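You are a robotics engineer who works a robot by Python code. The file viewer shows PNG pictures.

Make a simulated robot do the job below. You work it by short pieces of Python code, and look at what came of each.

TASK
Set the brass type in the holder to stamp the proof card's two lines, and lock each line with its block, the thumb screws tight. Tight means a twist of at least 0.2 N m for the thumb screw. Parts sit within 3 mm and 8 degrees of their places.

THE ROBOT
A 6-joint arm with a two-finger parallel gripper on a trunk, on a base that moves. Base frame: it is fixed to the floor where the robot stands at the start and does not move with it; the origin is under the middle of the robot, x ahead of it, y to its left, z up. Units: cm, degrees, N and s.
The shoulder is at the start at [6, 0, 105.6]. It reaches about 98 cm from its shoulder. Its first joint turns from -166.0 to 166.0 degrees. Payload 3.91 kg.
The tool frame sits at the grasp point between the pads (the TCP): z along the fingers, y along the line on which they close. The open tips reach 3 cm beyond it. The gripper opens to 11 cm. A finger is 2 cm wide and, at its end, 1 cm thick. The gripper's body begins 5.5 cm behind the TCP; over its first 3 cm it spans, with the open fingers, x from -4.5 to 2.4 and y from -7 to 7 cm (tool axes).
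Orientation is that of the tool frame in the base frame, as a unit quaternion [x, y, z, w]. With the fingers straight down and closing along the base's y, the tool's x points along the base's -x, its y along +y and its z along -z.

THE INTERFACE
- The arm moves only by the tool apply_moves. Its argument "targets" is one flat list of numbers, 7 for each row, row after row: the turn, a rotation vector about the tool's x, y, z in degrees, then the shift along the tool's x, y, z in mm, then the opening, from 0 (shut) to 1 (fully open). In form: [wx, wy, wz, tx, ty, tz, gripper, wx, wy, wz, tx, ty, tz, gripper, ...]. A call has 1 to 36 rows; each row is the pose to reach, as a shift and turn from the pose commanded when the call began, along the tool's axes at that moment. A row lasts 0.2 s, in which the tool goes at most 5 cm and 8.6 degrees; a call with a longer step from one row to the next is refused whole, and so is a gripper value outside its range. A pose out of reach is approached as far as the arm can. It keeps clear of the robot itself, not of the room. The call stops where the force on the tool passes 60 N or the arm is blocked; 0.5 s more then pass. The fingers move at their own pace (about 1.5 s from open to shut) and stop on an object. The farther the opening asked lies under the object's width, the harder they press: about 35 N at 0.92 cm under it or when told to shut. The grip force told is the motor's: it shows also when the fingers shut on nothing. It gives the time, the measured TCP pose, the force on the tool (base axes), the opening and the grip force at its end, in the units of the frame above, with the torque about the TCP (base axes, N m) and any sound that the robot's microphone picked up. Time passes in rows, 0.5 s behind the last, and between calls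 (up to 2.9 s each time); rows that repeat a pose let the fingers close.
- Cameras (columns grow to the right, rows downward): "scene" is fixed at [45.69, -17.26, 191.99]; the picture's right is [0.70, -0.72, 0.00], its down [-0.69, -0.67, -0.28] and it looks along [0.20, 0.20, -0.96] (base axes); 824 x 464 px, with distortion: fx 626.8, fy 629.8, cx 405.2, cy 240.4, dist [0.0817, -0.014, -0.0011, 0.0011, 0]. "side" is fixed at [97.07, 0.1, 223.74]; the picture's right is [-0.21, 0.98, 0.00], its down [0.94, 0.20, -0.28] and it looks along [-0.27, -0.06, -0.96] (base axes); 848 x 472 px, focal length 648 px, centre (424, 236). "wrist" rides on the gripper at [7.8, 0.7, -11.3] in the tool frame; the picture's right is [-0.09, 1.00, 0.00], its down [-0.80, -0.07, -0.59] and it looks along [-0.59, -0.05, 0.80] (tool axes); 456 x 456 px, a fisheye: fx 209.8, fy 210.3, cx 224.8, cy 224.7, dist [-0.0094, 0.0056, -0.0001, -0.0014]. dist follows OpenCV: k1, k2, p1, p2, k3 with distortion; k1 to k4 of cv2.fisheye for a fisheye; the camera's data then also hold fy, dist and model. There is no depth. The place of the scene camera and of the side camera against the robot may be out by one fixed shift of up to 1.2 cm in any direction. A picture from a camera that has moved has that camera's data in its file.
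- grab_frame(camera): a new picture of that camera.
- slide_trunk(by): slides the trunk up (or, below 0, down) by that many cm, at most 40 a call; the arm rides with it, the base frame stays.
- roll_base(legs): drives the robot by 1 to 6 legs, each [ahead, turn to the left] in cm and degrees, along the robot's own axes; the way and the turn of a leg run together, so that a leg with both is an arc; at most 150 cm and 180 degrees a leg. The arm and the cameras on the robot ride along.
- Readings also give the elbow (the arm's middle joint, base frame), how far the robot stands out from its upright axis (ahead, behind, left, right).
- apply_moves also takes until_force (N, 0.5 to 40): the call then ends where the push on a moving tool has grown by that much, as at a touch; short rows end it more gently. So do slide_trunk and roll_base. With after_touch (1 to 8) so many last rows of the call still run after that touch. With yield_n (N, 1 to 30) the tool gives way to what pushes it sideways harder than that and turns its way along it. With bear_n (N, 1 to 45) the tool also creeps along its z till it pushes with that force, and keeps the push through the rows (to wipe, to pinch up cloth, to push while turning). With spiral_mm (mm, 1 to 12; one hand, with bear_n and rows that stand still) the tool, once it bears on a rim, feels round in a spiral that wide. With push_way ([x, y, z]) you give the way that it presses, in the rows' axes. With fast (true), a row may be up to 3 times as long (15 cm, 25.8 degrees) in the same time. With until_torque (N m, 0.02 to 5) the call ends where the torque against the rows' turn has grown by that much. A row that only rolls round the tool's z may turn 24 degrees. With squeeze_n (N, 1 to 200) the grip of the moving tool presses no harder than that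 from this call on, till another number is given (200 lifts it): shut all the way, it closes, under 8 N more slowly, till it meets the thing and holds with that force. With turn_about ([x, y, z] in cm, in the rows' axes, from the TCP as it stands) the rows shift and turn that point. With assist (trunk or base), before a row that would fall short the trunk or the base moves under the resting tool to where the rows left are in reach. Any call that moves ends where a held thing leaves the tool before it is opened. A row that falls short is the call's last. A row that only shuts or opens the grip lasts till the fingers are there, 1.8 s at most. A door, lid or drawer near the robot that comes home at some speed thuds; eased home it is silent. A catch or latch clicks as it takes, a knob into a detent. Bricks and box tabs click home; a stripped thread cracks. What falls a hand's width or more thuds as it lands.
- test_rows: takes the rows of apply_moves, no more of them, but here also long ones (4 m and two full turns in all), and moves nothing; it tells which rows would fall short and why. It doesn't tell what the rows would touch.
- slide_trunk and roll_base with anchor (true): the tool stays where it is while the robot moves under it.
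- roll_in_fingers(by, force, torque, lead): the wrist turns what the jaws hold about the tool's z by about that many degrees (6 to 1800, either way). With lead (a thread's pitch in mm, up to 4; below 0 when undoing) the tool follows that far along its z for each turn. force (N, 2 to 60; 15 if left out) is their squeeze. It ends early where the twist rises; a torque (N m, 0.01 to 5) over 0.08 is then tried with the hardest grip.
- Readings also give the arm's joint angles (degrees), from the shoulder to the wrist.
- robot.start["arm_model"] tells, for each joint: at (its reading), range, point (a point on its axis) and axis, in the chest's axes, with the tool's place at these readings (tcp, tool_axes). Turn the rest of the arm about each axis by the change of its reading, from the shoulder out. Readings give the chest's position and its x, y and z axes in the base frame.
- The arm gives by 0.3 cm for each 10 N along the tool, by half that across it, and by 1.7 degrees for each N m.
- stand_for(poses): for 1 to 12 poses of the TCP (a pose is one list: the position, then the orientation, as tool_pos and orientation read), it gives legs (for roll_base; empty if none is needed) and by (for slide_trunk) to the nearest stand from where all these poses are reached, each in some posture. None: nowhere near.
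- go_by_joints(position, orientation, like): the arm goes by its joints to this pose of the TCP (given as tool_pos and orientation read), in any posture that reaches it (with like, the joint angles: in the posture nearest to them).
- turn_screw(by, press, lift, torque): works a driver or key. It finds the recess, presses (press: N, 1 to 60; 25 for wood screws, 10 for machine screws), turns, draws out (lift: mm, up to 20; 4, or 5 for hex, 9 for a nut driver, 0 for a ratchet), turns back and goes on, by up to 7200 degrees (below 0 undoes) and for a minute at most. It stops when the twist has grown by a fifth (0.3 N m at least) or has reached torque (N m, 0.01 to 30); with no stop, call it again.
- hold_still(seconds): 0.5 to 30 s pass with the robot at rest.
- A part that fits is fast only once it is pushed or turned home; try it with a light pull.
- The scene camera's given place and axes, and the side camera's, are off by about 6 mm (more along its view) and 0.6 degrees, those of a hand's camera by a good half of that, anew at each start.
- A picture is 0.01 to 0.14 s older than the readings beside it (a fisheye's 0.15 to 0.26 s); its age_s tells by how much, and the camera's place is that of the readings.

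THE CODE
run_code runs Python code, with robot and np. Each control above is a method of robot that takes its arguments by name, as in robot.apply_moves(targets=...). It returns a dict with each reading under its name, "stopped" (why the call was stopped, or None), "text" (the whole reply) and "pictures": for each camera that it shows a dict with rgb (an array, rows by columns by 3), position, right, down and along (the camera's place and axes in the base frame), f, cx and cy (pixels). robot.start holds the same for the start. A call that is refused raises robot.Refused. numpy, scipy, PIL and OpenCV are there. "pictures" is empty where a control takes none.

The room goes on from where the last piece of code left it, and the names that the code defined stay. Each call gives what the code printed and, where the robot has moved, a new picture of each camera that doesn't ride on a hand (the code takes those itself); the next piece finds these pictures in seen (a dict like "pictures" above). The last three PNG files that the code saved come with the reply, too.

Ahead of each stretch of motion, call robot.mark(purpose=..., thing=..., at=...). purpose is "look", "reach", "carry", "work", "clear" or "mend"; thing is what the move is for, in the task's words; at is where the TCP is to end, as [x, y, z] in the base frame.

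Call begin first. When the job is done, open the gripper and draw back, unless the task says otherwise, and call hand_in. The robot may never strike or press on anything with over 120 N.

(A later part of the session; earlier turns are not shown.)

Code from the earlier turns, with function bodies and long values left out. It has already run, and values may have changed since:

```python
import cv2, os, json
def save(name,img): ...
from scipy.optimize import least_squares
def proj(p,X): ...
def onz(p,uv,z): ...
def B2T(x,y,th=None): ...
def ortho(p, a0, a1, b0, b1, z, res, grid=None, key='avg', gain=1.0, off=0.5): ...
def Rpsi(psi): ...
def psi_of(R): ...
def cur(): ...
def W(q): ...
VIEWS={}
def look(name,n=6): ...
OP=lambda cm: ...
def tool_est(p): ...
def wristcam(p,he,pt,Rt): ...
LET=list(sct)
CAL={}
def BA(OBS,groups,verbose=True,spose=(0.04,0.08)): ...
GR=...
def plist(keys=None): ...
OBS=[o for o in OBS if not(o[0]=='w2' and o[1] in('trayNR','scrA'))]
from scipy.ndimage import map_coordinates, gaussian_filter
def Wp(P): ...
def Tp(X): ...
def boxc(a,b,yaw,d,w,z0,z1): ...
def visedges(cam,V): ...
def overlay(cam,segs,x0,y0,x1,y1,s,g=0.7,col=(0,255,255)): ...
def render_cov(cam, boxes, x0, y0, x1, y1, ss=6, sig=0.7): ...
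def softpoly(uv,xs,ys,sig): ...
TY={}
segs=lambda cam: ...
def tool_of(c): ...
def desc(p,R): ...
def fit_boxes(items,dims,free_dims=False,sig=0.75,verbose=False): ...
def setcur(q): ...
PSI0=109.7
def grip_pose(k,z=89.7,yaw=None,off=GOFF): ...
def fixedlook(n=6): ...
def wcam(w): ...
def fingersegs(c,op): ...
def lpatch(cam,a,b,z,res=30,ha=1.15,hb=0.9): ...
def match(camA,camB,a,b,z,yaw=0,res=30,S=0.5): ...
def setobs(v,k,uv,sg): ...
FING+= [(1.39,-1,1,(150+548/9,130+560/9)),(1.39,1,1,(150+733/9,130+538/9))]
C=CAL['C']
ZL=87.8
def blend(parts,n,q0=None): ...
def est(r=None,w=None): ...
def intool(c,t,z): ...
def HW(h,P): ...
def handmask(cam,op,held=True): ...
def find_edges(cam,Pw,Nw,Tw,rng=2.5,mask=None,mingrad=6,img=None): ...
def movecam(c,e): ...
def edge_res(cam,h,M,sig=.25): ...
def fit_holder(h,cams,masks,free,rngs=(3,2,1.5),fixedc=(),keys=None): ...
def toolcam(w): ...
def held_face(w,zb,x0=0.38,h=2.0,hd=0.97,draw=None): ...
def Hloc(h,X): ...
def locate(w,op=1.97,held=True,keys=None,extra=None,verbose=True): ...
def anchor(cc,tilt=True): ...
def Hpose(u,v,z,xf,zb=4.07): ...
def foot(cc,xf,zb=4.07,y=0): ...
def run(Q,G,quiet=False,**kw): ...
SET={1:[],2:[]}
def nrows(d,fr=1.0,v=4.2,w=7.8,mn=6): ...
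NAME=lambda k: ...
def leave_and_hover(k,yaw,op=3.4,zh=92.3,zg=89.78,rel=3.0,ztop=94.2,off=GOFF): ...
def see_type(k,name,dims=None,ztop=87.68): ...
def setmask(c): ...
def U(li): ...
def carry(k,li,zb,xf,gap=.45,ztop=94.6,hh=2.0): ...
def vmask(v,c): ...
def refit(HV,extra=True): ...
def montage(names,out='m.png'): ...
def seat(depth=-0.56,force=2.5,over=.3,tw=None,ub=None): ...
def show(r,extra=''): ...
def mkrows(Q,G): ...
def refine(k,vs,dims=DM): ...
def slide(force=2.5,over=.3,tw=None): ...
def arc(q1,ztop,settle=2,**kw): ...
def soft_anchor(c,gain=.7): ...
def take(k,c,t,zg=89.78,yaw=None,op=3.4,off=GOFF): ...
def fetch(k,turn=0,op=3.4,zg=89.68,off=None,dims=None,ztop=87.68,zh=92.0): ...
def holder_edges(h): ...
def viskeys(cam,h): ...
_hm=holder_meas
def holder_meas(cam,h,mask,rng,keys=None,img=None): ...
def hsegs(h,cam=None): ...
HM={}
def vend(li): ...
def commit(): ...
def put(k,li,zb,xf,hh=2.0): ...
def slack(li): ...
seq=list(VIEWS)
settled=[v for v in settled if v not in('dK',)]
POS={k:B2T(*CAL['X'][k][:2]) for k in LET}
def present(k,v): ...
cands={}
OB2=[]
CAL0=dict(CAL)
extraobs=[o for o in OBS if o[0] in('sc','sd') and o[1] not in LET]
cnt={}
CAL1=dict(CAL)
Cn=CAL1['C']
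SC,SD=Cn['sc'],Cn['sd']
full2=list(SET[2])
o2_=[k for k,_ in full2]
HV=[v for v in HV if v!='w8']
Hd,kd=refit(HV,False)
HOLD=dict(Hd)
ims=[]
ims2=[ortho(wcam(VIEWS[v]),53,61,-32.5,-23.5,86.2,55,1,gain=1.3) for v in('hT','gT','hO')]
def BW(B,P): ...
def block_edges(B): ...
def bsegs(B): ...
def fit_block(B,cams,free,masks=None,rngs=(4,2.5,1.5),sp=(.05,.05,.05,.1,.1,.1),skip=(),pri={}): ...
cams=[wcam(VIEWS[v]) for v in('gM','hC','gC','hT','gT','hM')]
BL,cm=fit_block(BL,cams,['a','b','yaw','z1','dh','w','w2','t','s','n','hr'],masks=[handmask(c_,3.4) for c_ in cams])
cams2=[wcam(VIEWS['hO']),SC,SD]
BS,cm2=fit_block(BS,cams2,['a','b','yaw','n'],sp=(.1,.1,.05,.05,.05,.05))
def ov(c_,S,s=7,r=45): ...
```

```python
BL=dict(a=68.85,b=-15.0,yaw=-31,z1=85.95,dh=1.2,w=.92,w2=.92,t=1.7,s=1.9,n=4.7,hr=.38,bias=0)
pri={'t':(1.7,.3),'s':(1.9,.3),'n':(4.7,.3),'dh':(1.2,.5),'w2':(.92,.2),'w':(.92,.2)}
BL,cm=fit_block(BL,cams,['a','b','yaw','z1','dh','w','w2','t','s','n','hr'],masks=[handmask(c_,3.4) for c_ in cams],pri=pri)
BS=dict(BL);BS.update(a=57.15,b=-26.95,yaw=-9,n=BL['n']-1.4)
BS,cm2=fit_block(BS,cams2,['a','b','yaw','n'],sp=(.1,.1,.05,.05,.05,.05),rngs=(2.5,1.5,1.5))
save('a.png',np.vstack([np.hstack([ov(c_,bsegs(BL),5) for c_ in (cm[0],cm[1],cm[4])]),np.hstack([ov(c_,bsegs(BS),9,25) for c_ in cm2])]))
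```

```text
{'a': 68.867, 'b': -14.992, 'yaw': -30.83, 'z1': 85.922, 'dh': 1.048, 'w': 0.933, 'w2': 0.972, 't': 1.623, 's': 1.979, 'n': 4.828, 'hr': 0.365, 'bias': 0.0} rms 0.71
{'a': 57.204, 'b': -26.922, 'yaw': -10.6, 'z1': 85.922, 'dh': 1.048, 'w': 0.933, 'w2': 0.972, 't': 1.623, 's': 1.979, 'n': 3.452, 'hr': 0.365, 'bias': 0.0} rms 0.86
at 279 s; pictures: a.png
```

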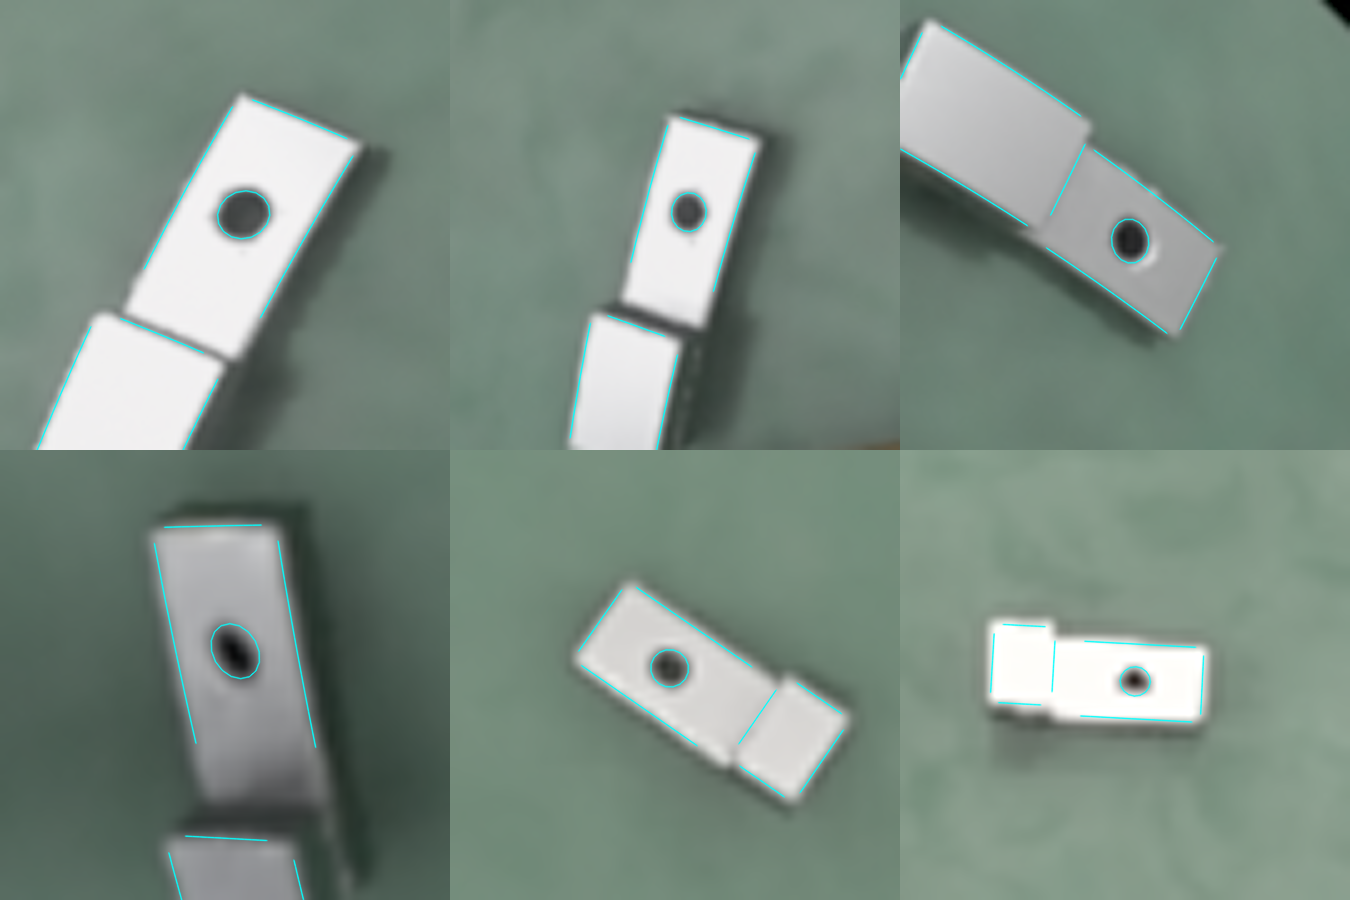

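```python
_he2=holder_edges
def holder_edges(h):
    E=_he2(h); t=np.linspace(0,1,40)[:,None]; t3=np.linspace(0,1,14)[:,None]
    def seg(n,A,B,N,tt): 
        P=np.array(A,float)+tt*(np.array(B,float)-np.array(A,float)); E[n]=(P,np.tile(np.array(N,float),(len(P),1)))
    ow=h['ow'];ve=h.get('ve',19.5)
    seg('outN0',(-ow,0,0),(-ow,ve-.4,0),(1,0,0),t); seg('outF0',(h.get('ow2',ow),0,0),(h.get('ow2',ow),ve-.4,0),(-1,0,0),t); seg('outE0',(-ow+.4,ve,0),(ow-.4,ve,0),(0,-1,0),t3)
    return E
def holder_meas(cam,h,mask,rng,keys=None,img=None):
    K=viskeys(cam,h); M=_hm(cam,h,mask,rng,[k for k in K if keys is None or k in keys],img)
    I=cam['avg']; ch=-(I[...,1]-(I[...,0]+I[...,2])/2)/(I.mean(2)+20)*500
    M.update(_hm(cam,h,mask,rng,[k for k in('outN0','outE0','outF0') if keys is None or k in keys],ch)); return M
HOLD.update(ve=19.5,ow2=4.15); out={'outN0':[],'outF0':[],'outE0':[]}
allk=[k for k in holder_edges(HOLD) if not k.startswith('out')]
for v in('sM','pI','sI','pL','sL','pK','sK','pH','sH','psp2','ssp2','p2','s2','p7','s7'):
    c_=locate(VIEWS[v],keys=allk,extra=lambda c:HM[v],verbose=False); M=holder_meas(c_,HOLD,HM[v],3,list(out))
    for k,(uv,n,ok) in M.items():
        L=Hloc(HOLD,onz(c_,uv[ok],HOLD['zt'])); x=L[:,1 if k=='outE0' else 0]; out[k].append((round(float(np.median(x)),3),round(float(x.std()),2)))
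print(out)
HOLD.update(ow=-np.median([x[0] for x in out['outN0']]),ow2=np.median([x[0] for x in out['outF0']]),ve=np.median([x[0] for x in out['outE0']]))
cF=locate(VIEWS['s7'],extra=lambda c:HM['s7']); anchor(cF,tilt=False)
ZTAB=85.35
def bgrip(B,vg,z):
    t=Tp(BW(B,[0,vg,0]))[0]; return np.array([t[0],t[1],z,PSI0+B['yaw']])
g=bgrip(BS,-2.35,ZTAB+3.98); h=g.copy(); h[2]=91.3
print(g, robot.test_rows(targets=mkrows([h,g],[.3,.3]))['text'])
robot.mark(purpose='reach',thing='short block for line 1',at=W(g).tolist())
q0=cur(); Q=arc(h,93.8); run(np.vstack([q0,Q]),np.r_[[OP(3.0)]*4,[OP(3.4)]*(len(Q)-3)])
w=look('hBS'); c=wcam(w)
B1,cc=fit_block(BS,[c],['a','b','yaw'],masks=[handmask(c,3.4,False)],sp=(.001,)*6)
save('a.png',overlay(c,bsegs(B1),150,100,300,250,7))
```

```text
{'outN0': [(-4.149, 0.01), (-4.158, 0.02), (-4.156, 0.01), (-4.161, 0.02), (-4.152, 0.01), (-4.161, 0.03), (-4.168, 0.03), (-4.164, 0.02), (-4.17, 0.01), (-4.161, 0.02), (-4.173, 0.01), (-4.157, 0.01), (-4.167, 0.01), (-4.158, 0.02), (-4.164, 0.02)], 'outF0': [(4.222, 0.02), (4.231, 0.02), (4.234, 0.01), (4.214, 0.03), (4.219, 0.02), (4.205, 0.02), (4.23, 0.02), (4.166, 0.03), (4.166, 0.03), (4.163, 0.04), (4.172, 0.03), (4.169, 0.04), (4.177, 0.03), (4.176, 0.03), (4.168, 0.03)], 'outE0': [(19.561, 0.02), (19.561, 0.02), (19.568, 0.02), (19.566, 0.02), (19.567, 0.02), (19.615, 0.02), (19.612, 0.02), (19.543, 0.02), (19.539, 0.02), (19.561, 0.02), (19.557, 0.02), (19.551, 0.02), (19.579, 0.02), (19.567, 0.02), (19.565, 0.02)]}
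  vis [ 56.535   8.524  90.903 109.942  -0.057   0.049] corr [-0.05  0.01 -0.06 -0.05  0.02 -0.13] n 159 rms 0.63
[ 56.77137823 -29.23154387  89.33        99.10011788] every row is in reach
t 283.2 ab [ 56.65 -29.25] z 91.41 psi 99.08 tilt [ 0.17 -0.3 ] F [-0.2  1. ] -0.2 T [0.02, 0.01, -0.02] op 3.42 gf 0.1 stop None cmd [ 56.77 -29.23  91.3   99.1 ] 
{'a': 57.044, 'b': -26.827, 'yaw': -10.49, 'z1': 85.922, 'dh': 1.048, 'w': 0.933, 'w2': 0.972, 't': 1.623, 's': 1.979, 'n': 3.452, 'hr': 0.365, 'bias': 0.0} rms 0.81
at 283 s; pictures: scene, side, a.png
```

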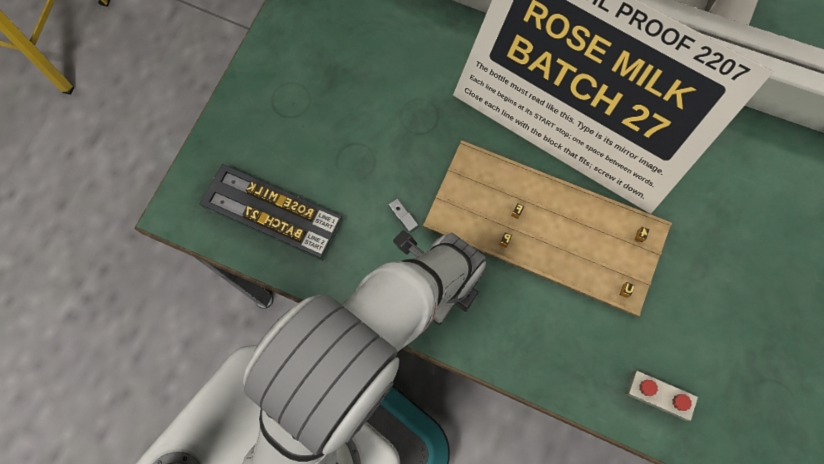

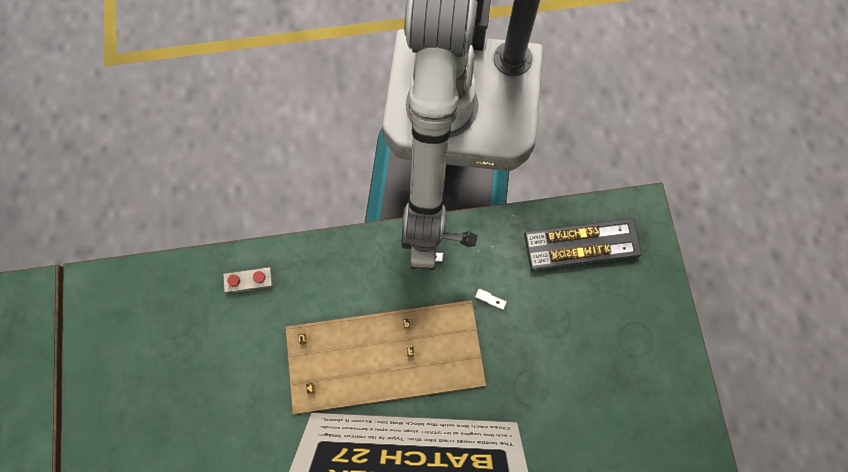

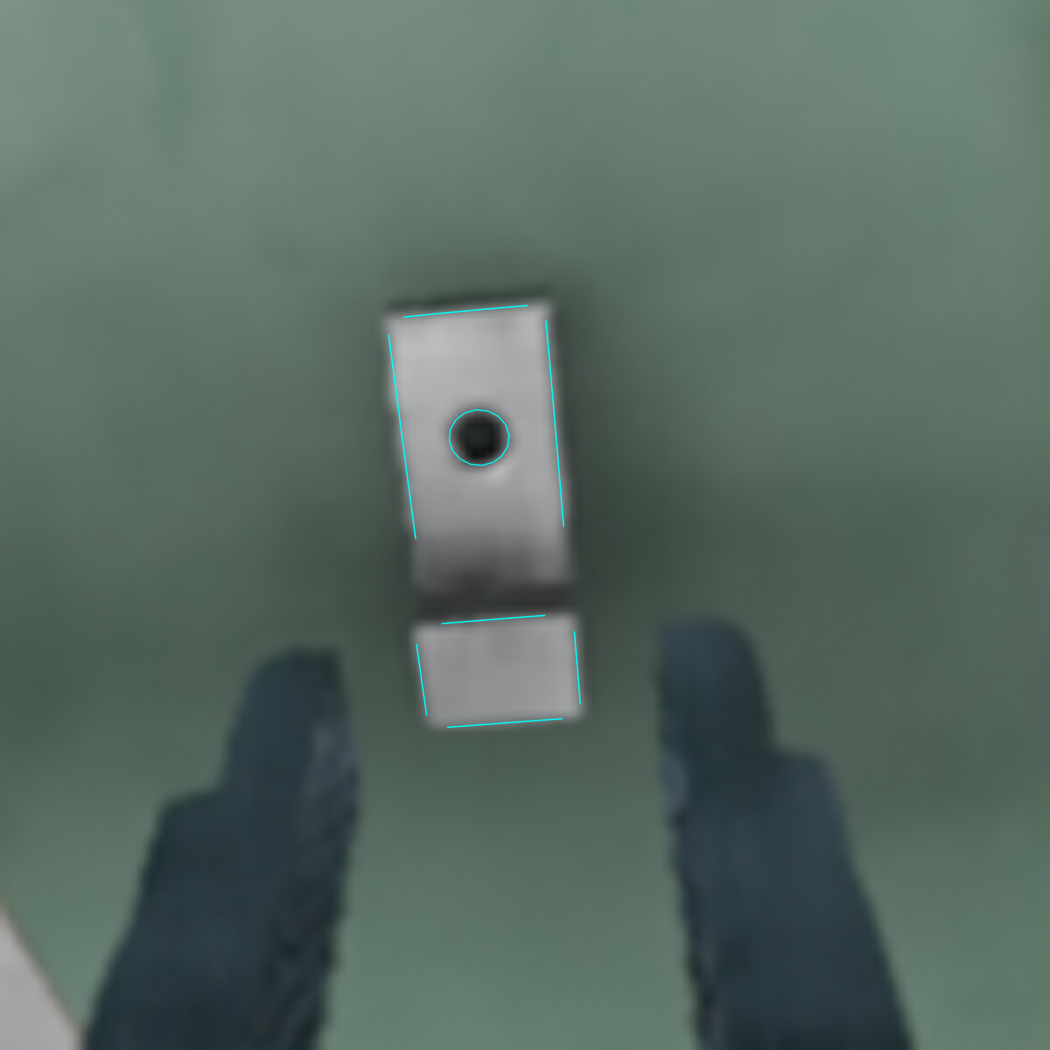

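```python
def bottom(B,z): 
    P=np.array([[-1,1.7],[1,1.7],[1,-B['n']-.04],[-1,-B['n']-.04]]); Q=BW(B,np.c_[P,np.full(4,z-B['z1'])]); return [(Q[i],Q[(i+1)%4]) for i in range(4)]
def ov2(c_,S,s,r):
    uv=proj(c_,np.mean([A for A,_ in S],0))[0]; x0,y0=int(np.clip(uv[0]-r,0,456-2*r)),int(np.clip(uv[1]-r,0,456-2*r)); return overlay(c_,S,x0,y0,x0+2*r,y0+2*r,s,g=.5)
save('a.png',np.hstack([ov2(cm[1],bottom(BL,85.35),8,45),ov2(cm2[0],bottom(BS,85.35),12,30)]))
# bench height from its texture, seen from different places
def hp(im): g=im.astype(np.float32).mean(2); return cv2.GaussianBlur(g,(0,0),1.5)/(cv2.GaussianBlur(g,(0,0),10)+1)-1
for (v1,v2,box) in(('hC','gM',(72,78,-19,-12.5)),('hsp1','hC',(76,86,-19,-10)),('hBS','hT',(60,66,-32,-22)),('hBS','gO',(60,66,-28,-21))):
    c1,c2=wcam(VIEWS[v1]),wcam(VIEWS[v2]); sc_=[]
    zs=np.arange(84.4,86.4,.1)
    for z in zs:
        A,B_=hp(ortho(c1,*box,z,15)),hp(ortho(c2,*box,z,15)); sc_.append(np.corrcoef(A.ravel(),B_.ravel())[0,1])
    print(v1,v2,zs[np.argmax(sc_)].round(2),round(max(sc_),2),round(min(sc_),2))
```

```text
hC gM 84.8 0.65 0.26
hsp1 hC 84.5 0.77 0.36
hBS hT 85.0 0.32 0.19
hBS gO 84.7 0.56 0.35
at 283 s; pictures: a.png
```

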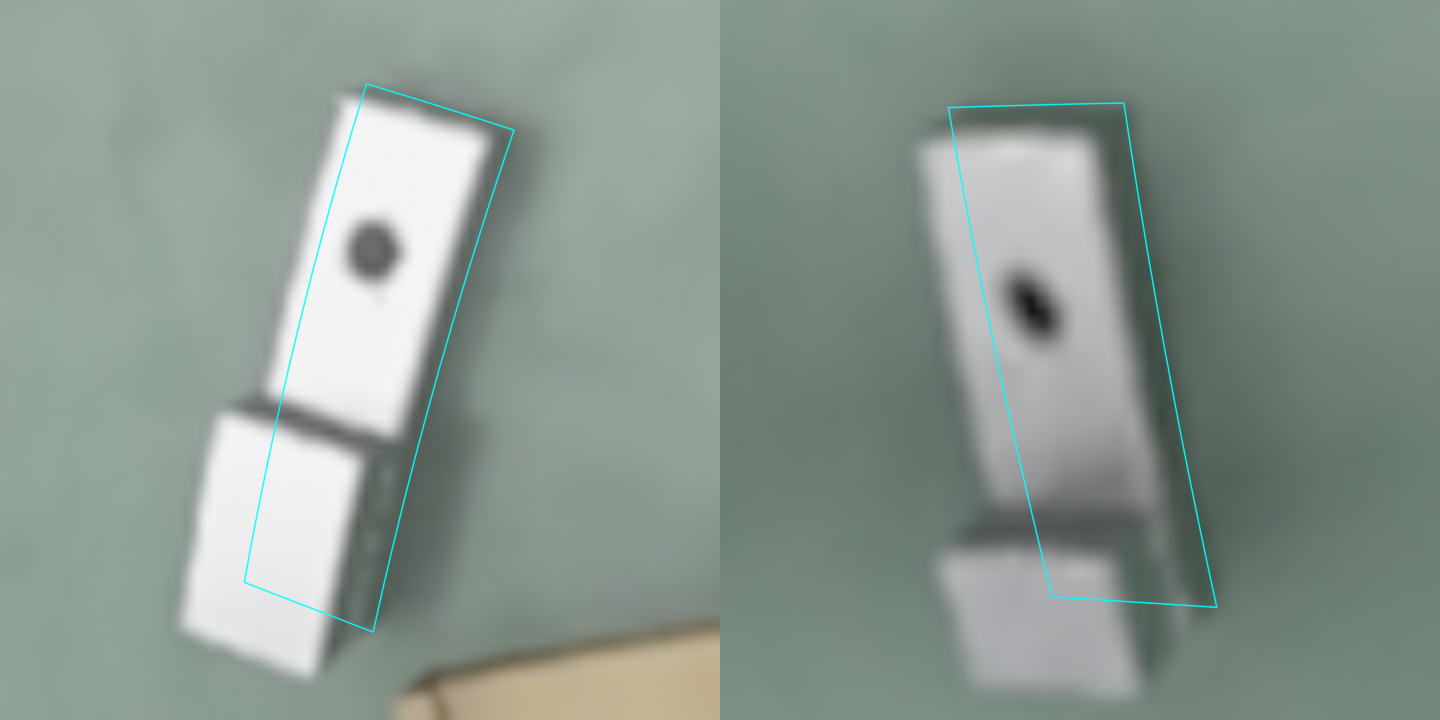

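```python
nm=('gM','hC','gC','hT','gT','hM')
for i,j,box in((0,1,(71.5,76,-19,-12.5)),(0,2,(71.5,76,-19,-12.5)),(0,4,(62,65,-19,-13)),(1,3,(71.5,76,-19.5,-11)),(2,4,(71.5,76,-19.5,-12)),(0,4,(71.5,76,-19.5,-13)),(1,3,(62,66,-17,-11))):
    zs=np.arange(84.3,86.2,.05); sc_=[]
    for z in zs:
        A,B_=hp(ortho(cm[i],*box,z,15)),hp(ortho(cm[j],*box,z,15)); sc_.append(np.corrcoef(A.ravel(),B_.ravel())[0,1])
    print(nm[i],nm[j],zs[np.argmax(sc_)].round(2),round(max(sc_),2),round(min(sc_),2))
# side-face profile below the tail's edge
for c_,B in((cm[1],BL),(cm[2],BL),(cm[0],BL),(cm2[0],BS)):
    zz=np.arange(.2,-1.5,-.1); pr=[]
    for z in zz:
        uv=proj(c_,BW(B,[[.98,v,z] for v in np.linspace(-1.2,1.2,15)])); pr.append(map_coordinates(c_['avg'][...,1],[uv[:,1]-.5,uv[:,0]-.5],order=3).mean())
    print(np.round(pr).astype(int))
print(zz.round(1))
```

```text
gM hC 85.0 0.78 0.36
gM gC 85.0 0.81 0.4
gM gT 84.8 0.14 -0.03
hC hT 84.9 0.61 0.17
gC gT 85.0 0.59 0.12
gM gT 85.05 0.85 0.5
hC hT 84.8 0.31 -0.1
[164 130  98  72  55  46  43  44  45  47  49  51  53  55  57  59  61]
[179 138  98  68  51  45  44  43  43  43  44  46  48  50  52  55  57]
[121 106  93  80  70  62  55  51  47  46  45  44  44  44  45  45  45]
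[118  99  74  50  35  28  27  28  30  34  38  43  46  48  49  51  52]
[ 0.2  0.1  0.  -0.1 -0.2 -0.3 -0.4 -0.5 -0.6 -0.7 -0.8 -0.9 -1.  -1.1 -1.2 -1.3 -1.4]
at 283 s; pictures: none, as the robot has not moved
```

```python
ZTAB=84.98
def held_block(w,B,z1,x0,draw=None,free=('a','b','yaw')):
    """block's hole and heading in the tool frame, its low top at tool z = z1"""
    p=W([0,0,100.]); R=Rpsi(PSI0); c_=wristcam(w,CAL['he'],p,R); c_['cx']+=CAL['pp'][0];c_['cy']+=CAL['pp'][1]
    G=dict(B); G.update(a=0,b=x0,yaw=0,z1=100-z1)
    m=handmask(c_,1.97,False)
    G,_=fit_block(G,[c_],list(free),masks=[m],sp=(.0005,)*6,skip=('hi-1','hi1'),rngs=(4,2,1.5))
    if draw: save(draw,overlay(c_,bsegs(G),165,120,285,240,8))
    return dict(x=G['b'],y=G['a'],yaw=G['yaw'],z1=100-G['z1'])
def take_block(B,c,name,vg,zg=89.2):
    g=bgrip(B,vg,zg); soft_anchor(c)
    robot.mark(purpose='reach',thing=name,at=W(g).tolist())
    d=g-cur(); Q=blend([([d[0],d[1],0,d[3]],0,.6),([0,0,d[2],0],0,1)],4)
    r=run(np.vstack([Q,g,g]),[OP(3.4)]*5+[0.0],squeeze_n=7)
    w=look('g'+name); z1=.7*tool_est(w)[0][2]+.3*(zg+.02)-B['z1']
    hb=held_block(w,B,z1,-vg,'a.png'); print(hb); return r,hb
r,hb=take_block(B1,c,'short block for line 1',-2.35)
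```

```text
t 286.3 ab [ 56.78 -29.2 ] z 89.18 psi 99.08 tilt [-0.06  0.1 ] F [-0.4  0.4] -0.1 T [0.02, -0.03, 0.0] op 1.96 gf 6.6 stop None cmd [ 56.62 -29.14  89.2   99.21] {'mean force': [-0.02, 0.19, 0.09]}
{'a': -0.01, 'b': 2.318, 'yaw': 0.095, 'z1': 96.723, 'dh': 1.048, 'w': 0.933, 'w2': 0.972, 't': 1.623, 's': 1.979, 'n': 3.452, 'hr': 0.365, 'bias': 0.0} rms 0.94
{'x': 2.3180594478791043, 'y': -0.0102736168059694, 'yaw': 0.09467887507649934, 'z1': 3.2774231318091296}
at 286 s; pictures: scene, side, a.png
```

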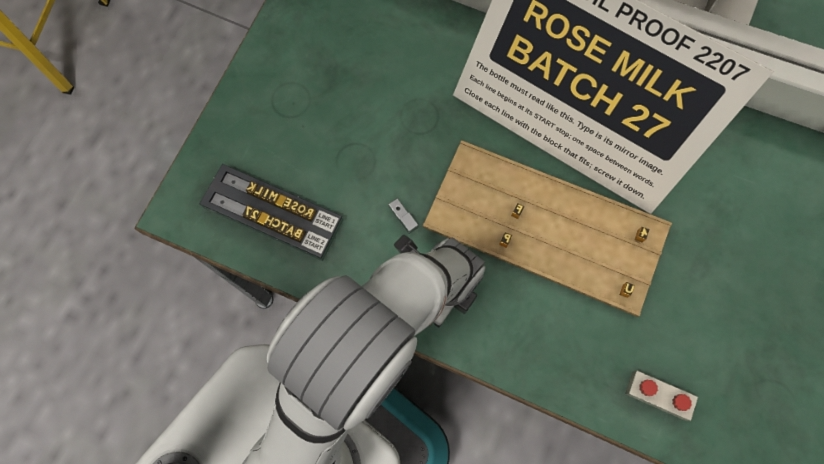

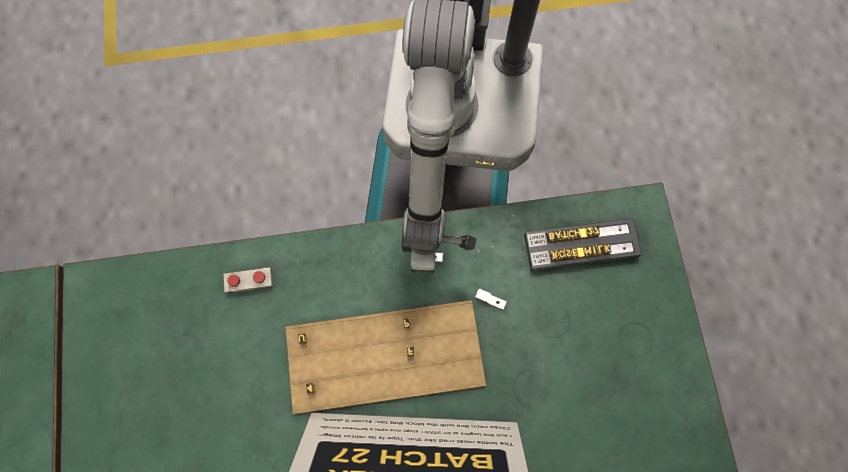

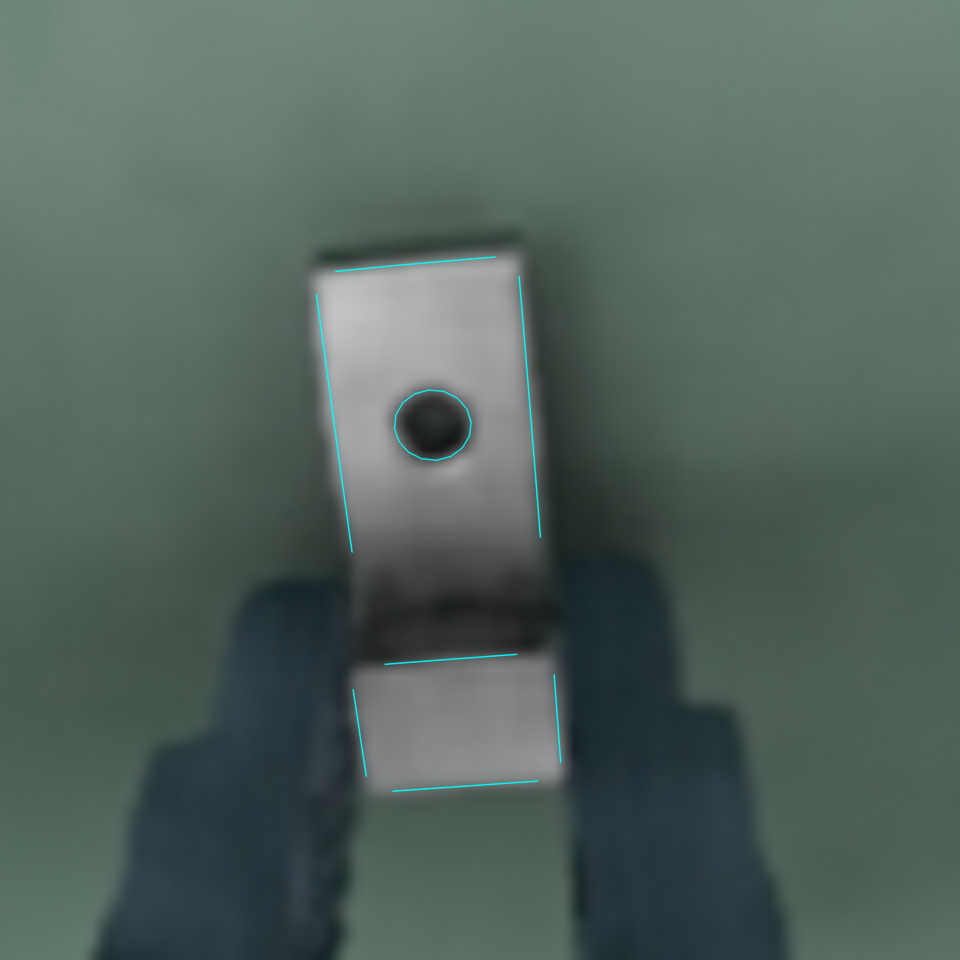

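```python
BT=0.94; PLACED={}
def blockmask(c,hb,B,op=1.97):
    m=setmask(c); p,R=tool_of(c)
    P=np.array([[x,y,z] for x in(hb['x']+1.85,hb['x']-B['n']-.15) for y in(-1.08,1.08) for z in(hb['z1'],hb['z1']+BT)]+[[x,y,hb['z1']-1.1] for x in(hb['x']-1.9,hb['x']-B['n']-.15) for y in(-1.08,1.08)])
    k=np.zeros_like(m); cv2.fillConvexPoly(k,cv2.convexHull(proj(c,P@R.T+p).astype(np.int32)),1)
    for li,Bp in PLACED.items():
        P=[[U(li)+u,v,z] for u in(-1.1,1.1) for v in(12.5,18.3) for z in(0,.3)]+[[U(li)+u,v,1.35] for u in(-1.1,1.1) for v in(11.2,14.5)]
        cv2.fillConvexPoly(k,cv2.convexHull(proj(c,HW(HOLD,P)).astype(np.int32)),1)
    return m|cv2.dilate(k,np.ones((5,5),np.uint8))
def block_state(tag,B,hb,li):
    w=look(tag); hb2=held_block(w,B,hb['z1'],hb['x']); c=locate(w,held=False,extra=lambda c:blockmask(c,hb2,B))
    p,R=tool_of(c); zb=hb['z1']+BT; yw=np.radians(hb['yaw'])
    pts=Hloc(HOLD,np.array([[hb2['x']+d,hb['y']-d*yw,zb] for d in(1.7,0,-B['n']-.05)])@R.T+p)
    print('  held',{k:round(v,3) for k,v in hb2.items()},'\n  tail/hole/nose du',(pts[:,0]-U(li)).round(3),'v',pts[:,1].round(3),'z',pts[:,2].round(3))
    G=dict(B); t=Tp(p+R@[hb2['x'],hb2['y'],hb['z1']])[0]; G.update(a=t[0],b=t[1],z1=t[2],yaw=psi_of(R)-PSI0+hb2['yaw'])
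    save('a.png',overlay(c,hsegs(HOLD)+bsegs(G),120,85,300,255,6,g=.7))
    return c,hb2,pts
def carry_block(B,hb,li,name):
    zb=hb['z1']+BT
    robot.mark(purpose='carry',thing=name,at=W(Hpose(U(li),HOLD['hv'],-.72,hb['x'],zb)).tolist())
    r=run(arc(Hpose(U(li),HOLD['hv']+.3,.42,hb['x'],zb),95.2,t_dn=4,t_tail=3),0.0,squeeze_n=20)
    return block_state('p'+name,B,hb,li)
hb.update(y=-.01,yaw=0.0)
cb,hb2,pts_=carry_block(B1,hb,1,'short block for line 1')
```

```text
t 290.8 ab [60.76 11.88] z 92.32 psi 109.54 tilt [0.06 0.32] F [-0.5  0.1] -1.6 T [0.02, 0.02, 0.0] op 1.96 gf 20.0 stop None cmd [ 60.78  11.96  92.18 109.7 ] 
{'a': 0.003, 'b': 2.324, 'yaw': 0.622, 'z1': 96.723, 'dh': 1.048, 'w': 0.933, 'w2': 0.972, 't': 1.623, 's': 1.979, 'n': 3.452, 'hr': 0.365, 'bias': 0.0} rms 0.97
  vis [ 60.688  11.858  92.243 109.366   0.091   0.322] corr [-0.08 -0.04 -0.08  0.02 -0.04 -0.17] n 100 rms 0.91
  held {'x': 2.324, 'y': 0.003, 'yaw': 0.622, 'z1': 3.277} 
  tail/hole/nose du [-0.074 -0.084 -0.104] v [18.332 16.632 13.13 ] z [0.506 0.497 0.477]
at 291 s; pictures: scene, side, a.png
```

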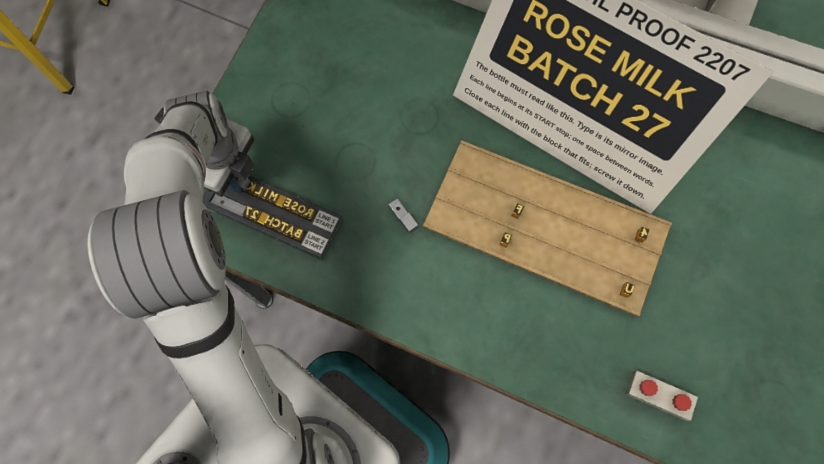

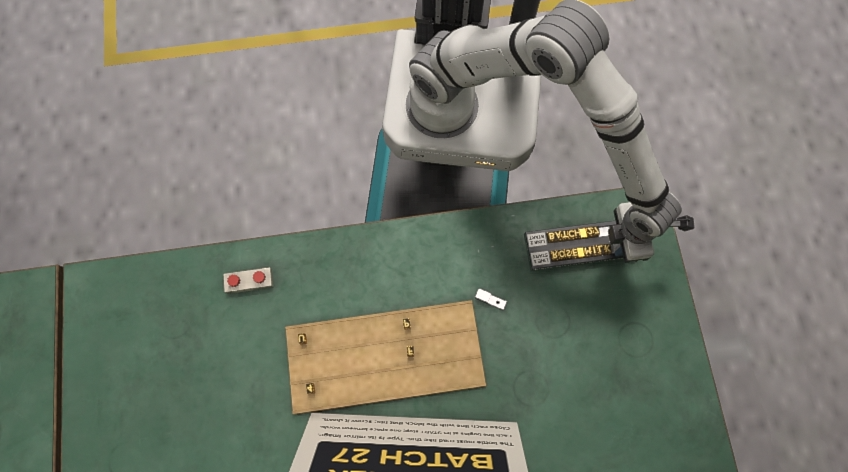

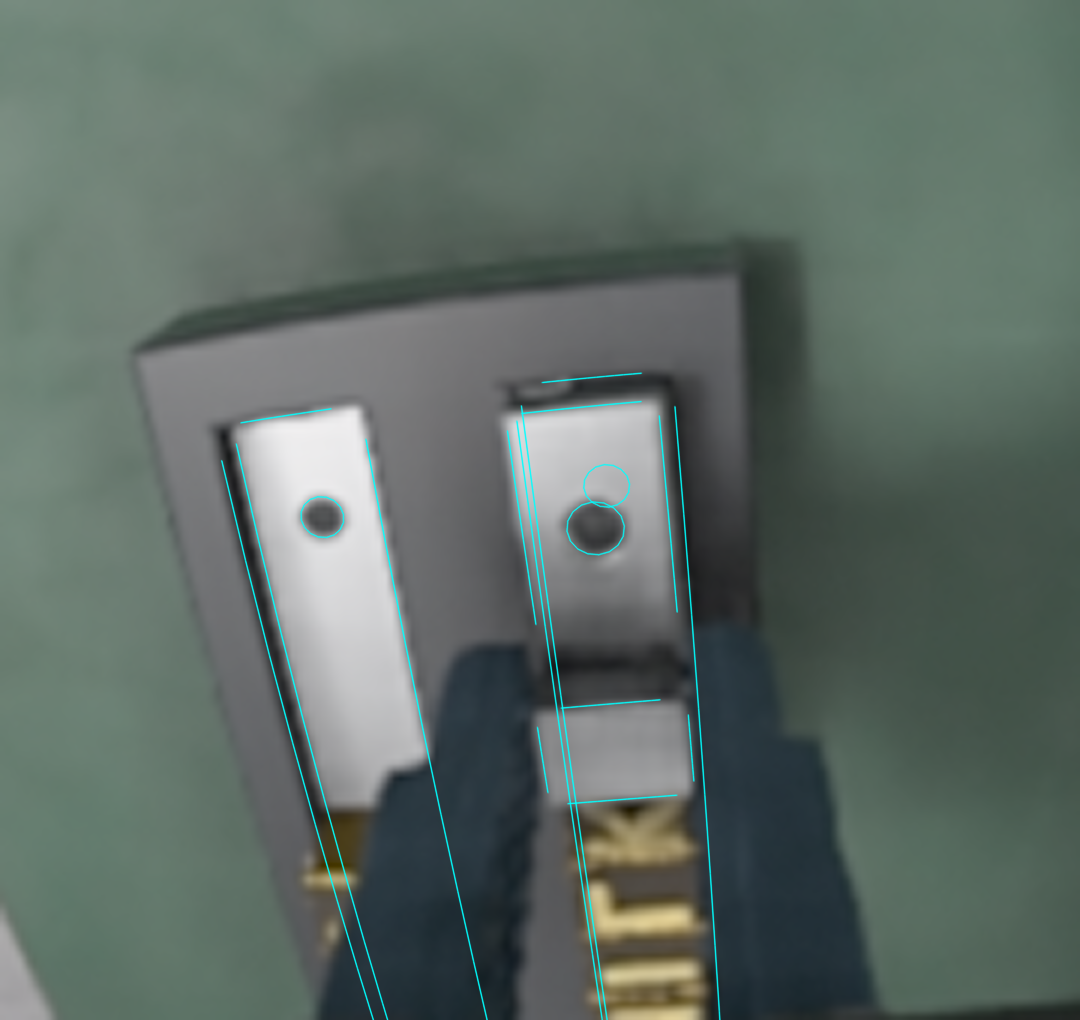

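```python
def lower_block(B,hb,li,c,pts,tag,vt=16.36,ub=-.01,lift=0):
    anchor(c,tilt=False); q0=cur(); du=U(li)+ub-pts[:,0].mean(); dv=vt-pts[1,1]; dps=PSI0+HOLD['yaw']-q0[3]-hb['yaw']; z=pts[:,2].mean()
    Q=[q0+[du*.7,dv*.7,lift,dps],q0+[du,dv,lift-min(.1,max(z-.2,0)),dps]]
    Q+=[q0+[du,dv,zz-z,dps] for zz in np.r_[np.arange(min(z-.1,.15),-.6,-.19),-.64,-.74,-.84,-.94]]
    r=run(Q,0.0,until_force=2.5)
    return block_state(tag,B,hb,li)
cb,hb2,pts_=lower_block(B1,hb,1,cb,pts_,'sBS')
```

```text
t 292.4 ab [60.9 11.6] z 91.82 psi 109.95 tilt [-0.04  0.25] F [-0.   0.2] 1.2 T [-0.03, -0.02, -0.02] op 1.96 gf 19.3 stop stopped in row 6: the force on the tool changed by as much as was aske cmd [ 60.9   11.6   91.82 109.95] 
{'a': -0.007, 'b': 2.318, 'yaw': 0.63, 'z1': 96.723, 'dh': 1.048, 'w': 0.933, 'w2': 0.972, 't': 1.623, 's': 1.979, 'n': 3.452, 'hr': 0.365, 'bias': 0.0} rms 1.04
  vis [ 60.923  11.574  91.676 109.811   0.103   0.299] corr [-0.03 -0.1  -0.18  0.03 -0.05 -0.11] n 102 rms 0.80
  held {'x': 2.318, 'y': -0.007, 'yaw': 0.63, 'z1': 3.277} 
  tail/hole/nose du [0.13  0.133 0.14 ] v [18.041 16.341 12.839] z [-0.062 -0.071 -0.089]
at 292 s; pictures: scene, side, a.png
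```

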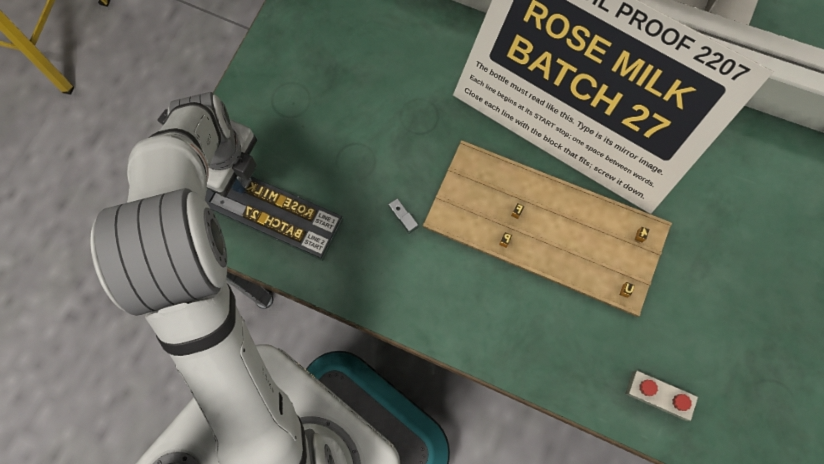

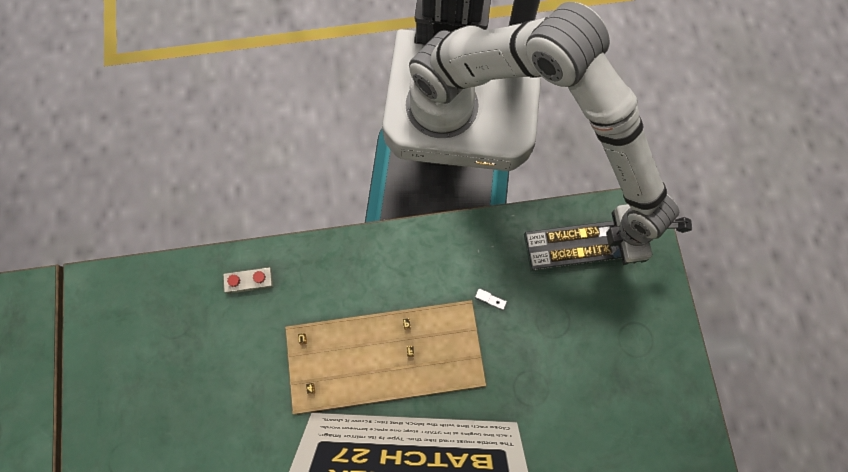

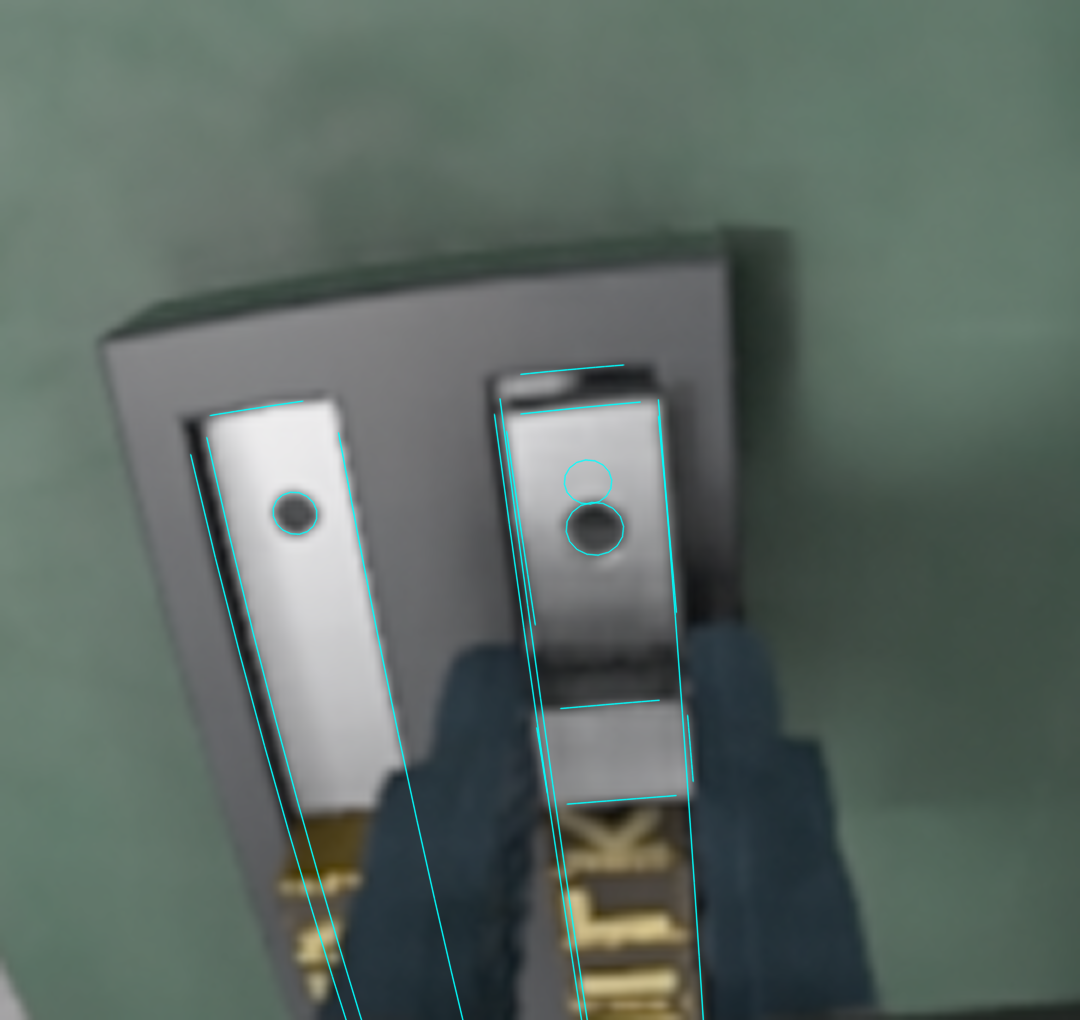

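```python
cb,hb2,pts_=lower_block(B1,hb,1,cb,pts_,'sBS',vt=16.38,ub=0.0,lift=.04)
```

```text
t 293.9 ab [60.81 11.67] z 91.67 psi 109.95 tilt [-0.13  0.19] F [-0.  -0.3] -1.8 T [-0.01, 0.03, 0.01] op 1.96 gf 20.2 stop stopped in row 5: the force on the tool changed by as much as was aske cmd [ 60.81  11.67  91.67 109.95] 
{'a': -0.001, 'b': 2.317, 'yaw': 0.746, 'z1': 96.723, 'dh': 1.048, 'w': 0.933, 'w2': 0.972, 't': 1.623, 's': 1.979, 'n': 3.452, 'hr': 0.365, 'bias': 0.0} rms 0.97
  vis [ 60.772  11.638  91.534 109.899  -0.03    0.299] corr [-0.02 -0.13 -0.13  0.04 -0.07 -0.17] n 102 rms 0.87
  held {'x': 2.317, 'y': -0.001, 'yaw': 0.746, 'z1': 3.277} 
  tail/hole/nose du [-0.037 -0.031 -0.018] v [18.103 16.403 12.902] z [-0.204 -0.213 -0.231]
at 294 s; pictures: scene, side, a.png
```

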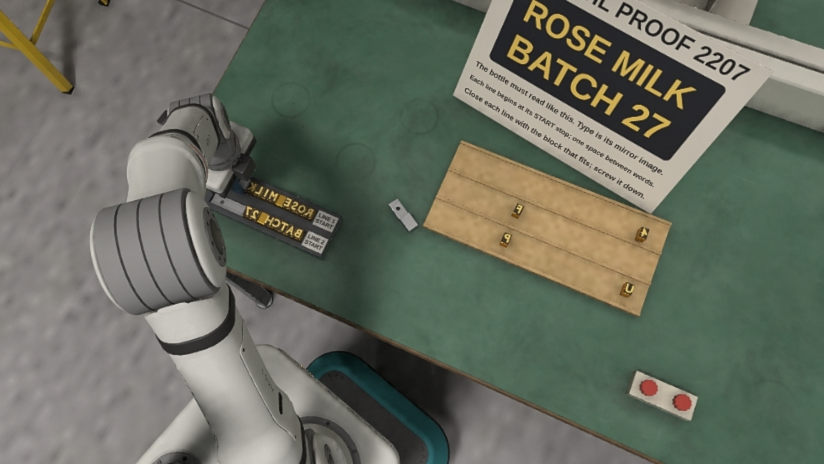

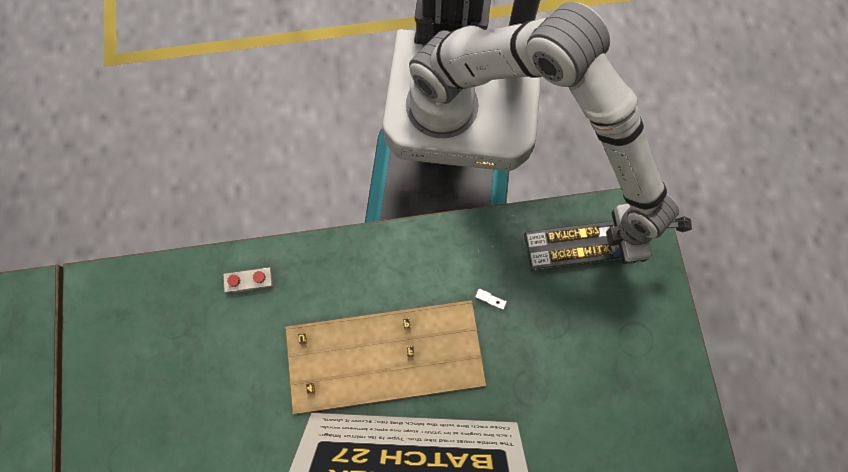

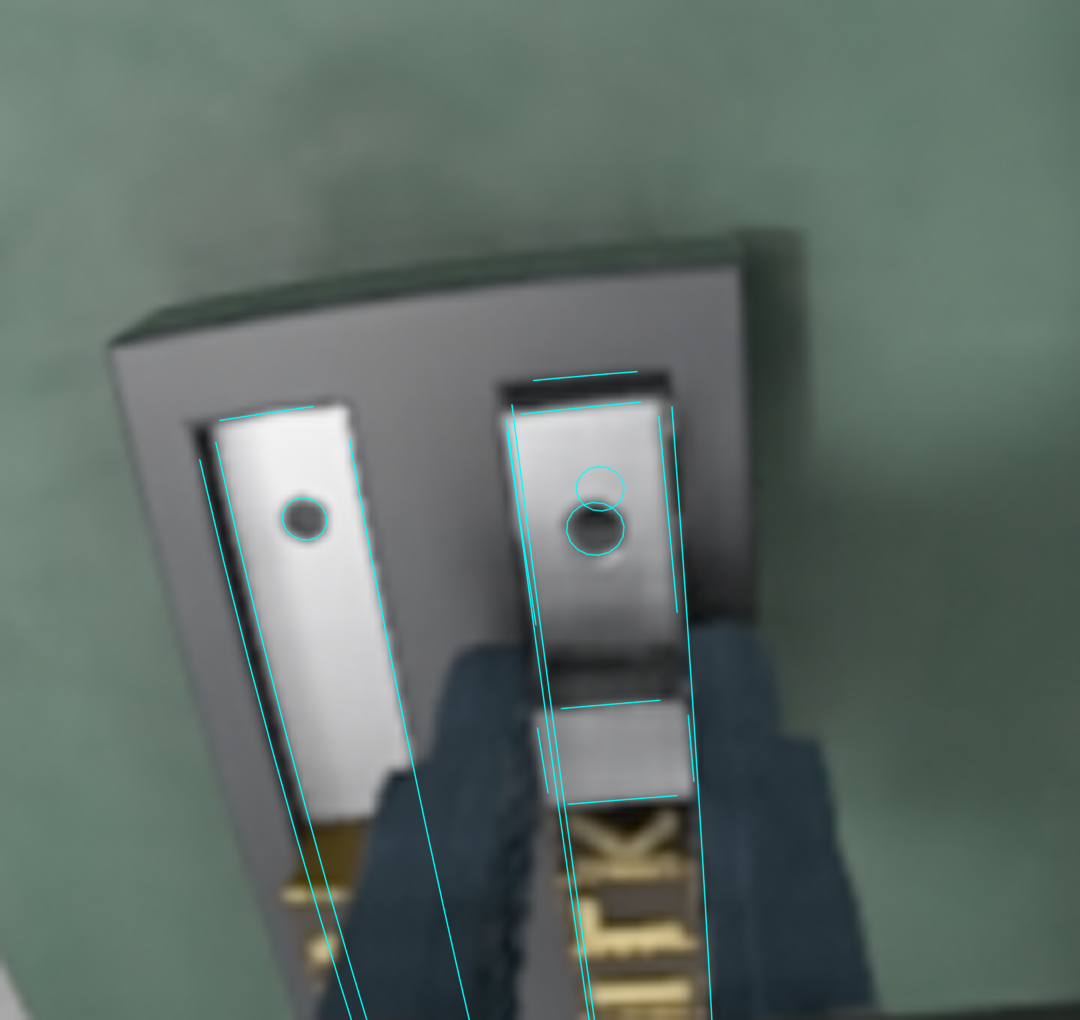

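```python
q0=cur(); anchor(cb,tilt=False); q0=cur()
Q=[q0+[.025,-.02,-dz,-.1] for dz in(.08,.24,.4,.52,.62,.72,.8)]
r=run(Q,0.0,until_force=4); cb,hb2,pts_=block_state('sBS',B1,hb,1)
```

```text
t 295.4 ab [60.84 11.65] z 90.91 psi 109.95 tilt [-0.13  0.19] F [-0.1 -0.1] -1.1 T [0.01, 0.03, 0.0] op 1.96 gf 19.8 stop None cmd [ 60.8   11.62  90.73 109.8 ] 
{'a': -0.008, 'b': 2.326, 'yaw': 0.652, 'z1': 96.723, 'dh': 1.048, 'w': 0.933, 'w2': 0.972, 't': 1.623, 's': 1.979, 'n': 3.452, 'hr': 0.365, 'bias': 0.0} rms 0.99
  vis [ 60.753  11.634  90.956 109.74    0.007   0.345] corr [-0.07 -0.07  0.01  0.07 -0.02 -0.27] n 100 rms 0.86
  held {'x': 2.326, 'y': -0.008, 'yaw': 0.652, 'z1': 3.277} 
  tail/hole/nose du [-0.042 -0.04  -0.038] v [18.111 16.411 12.91 ] z [-0.779 -0.79  -0.811]
at 295 s; pictures: scene, side, a.png
```

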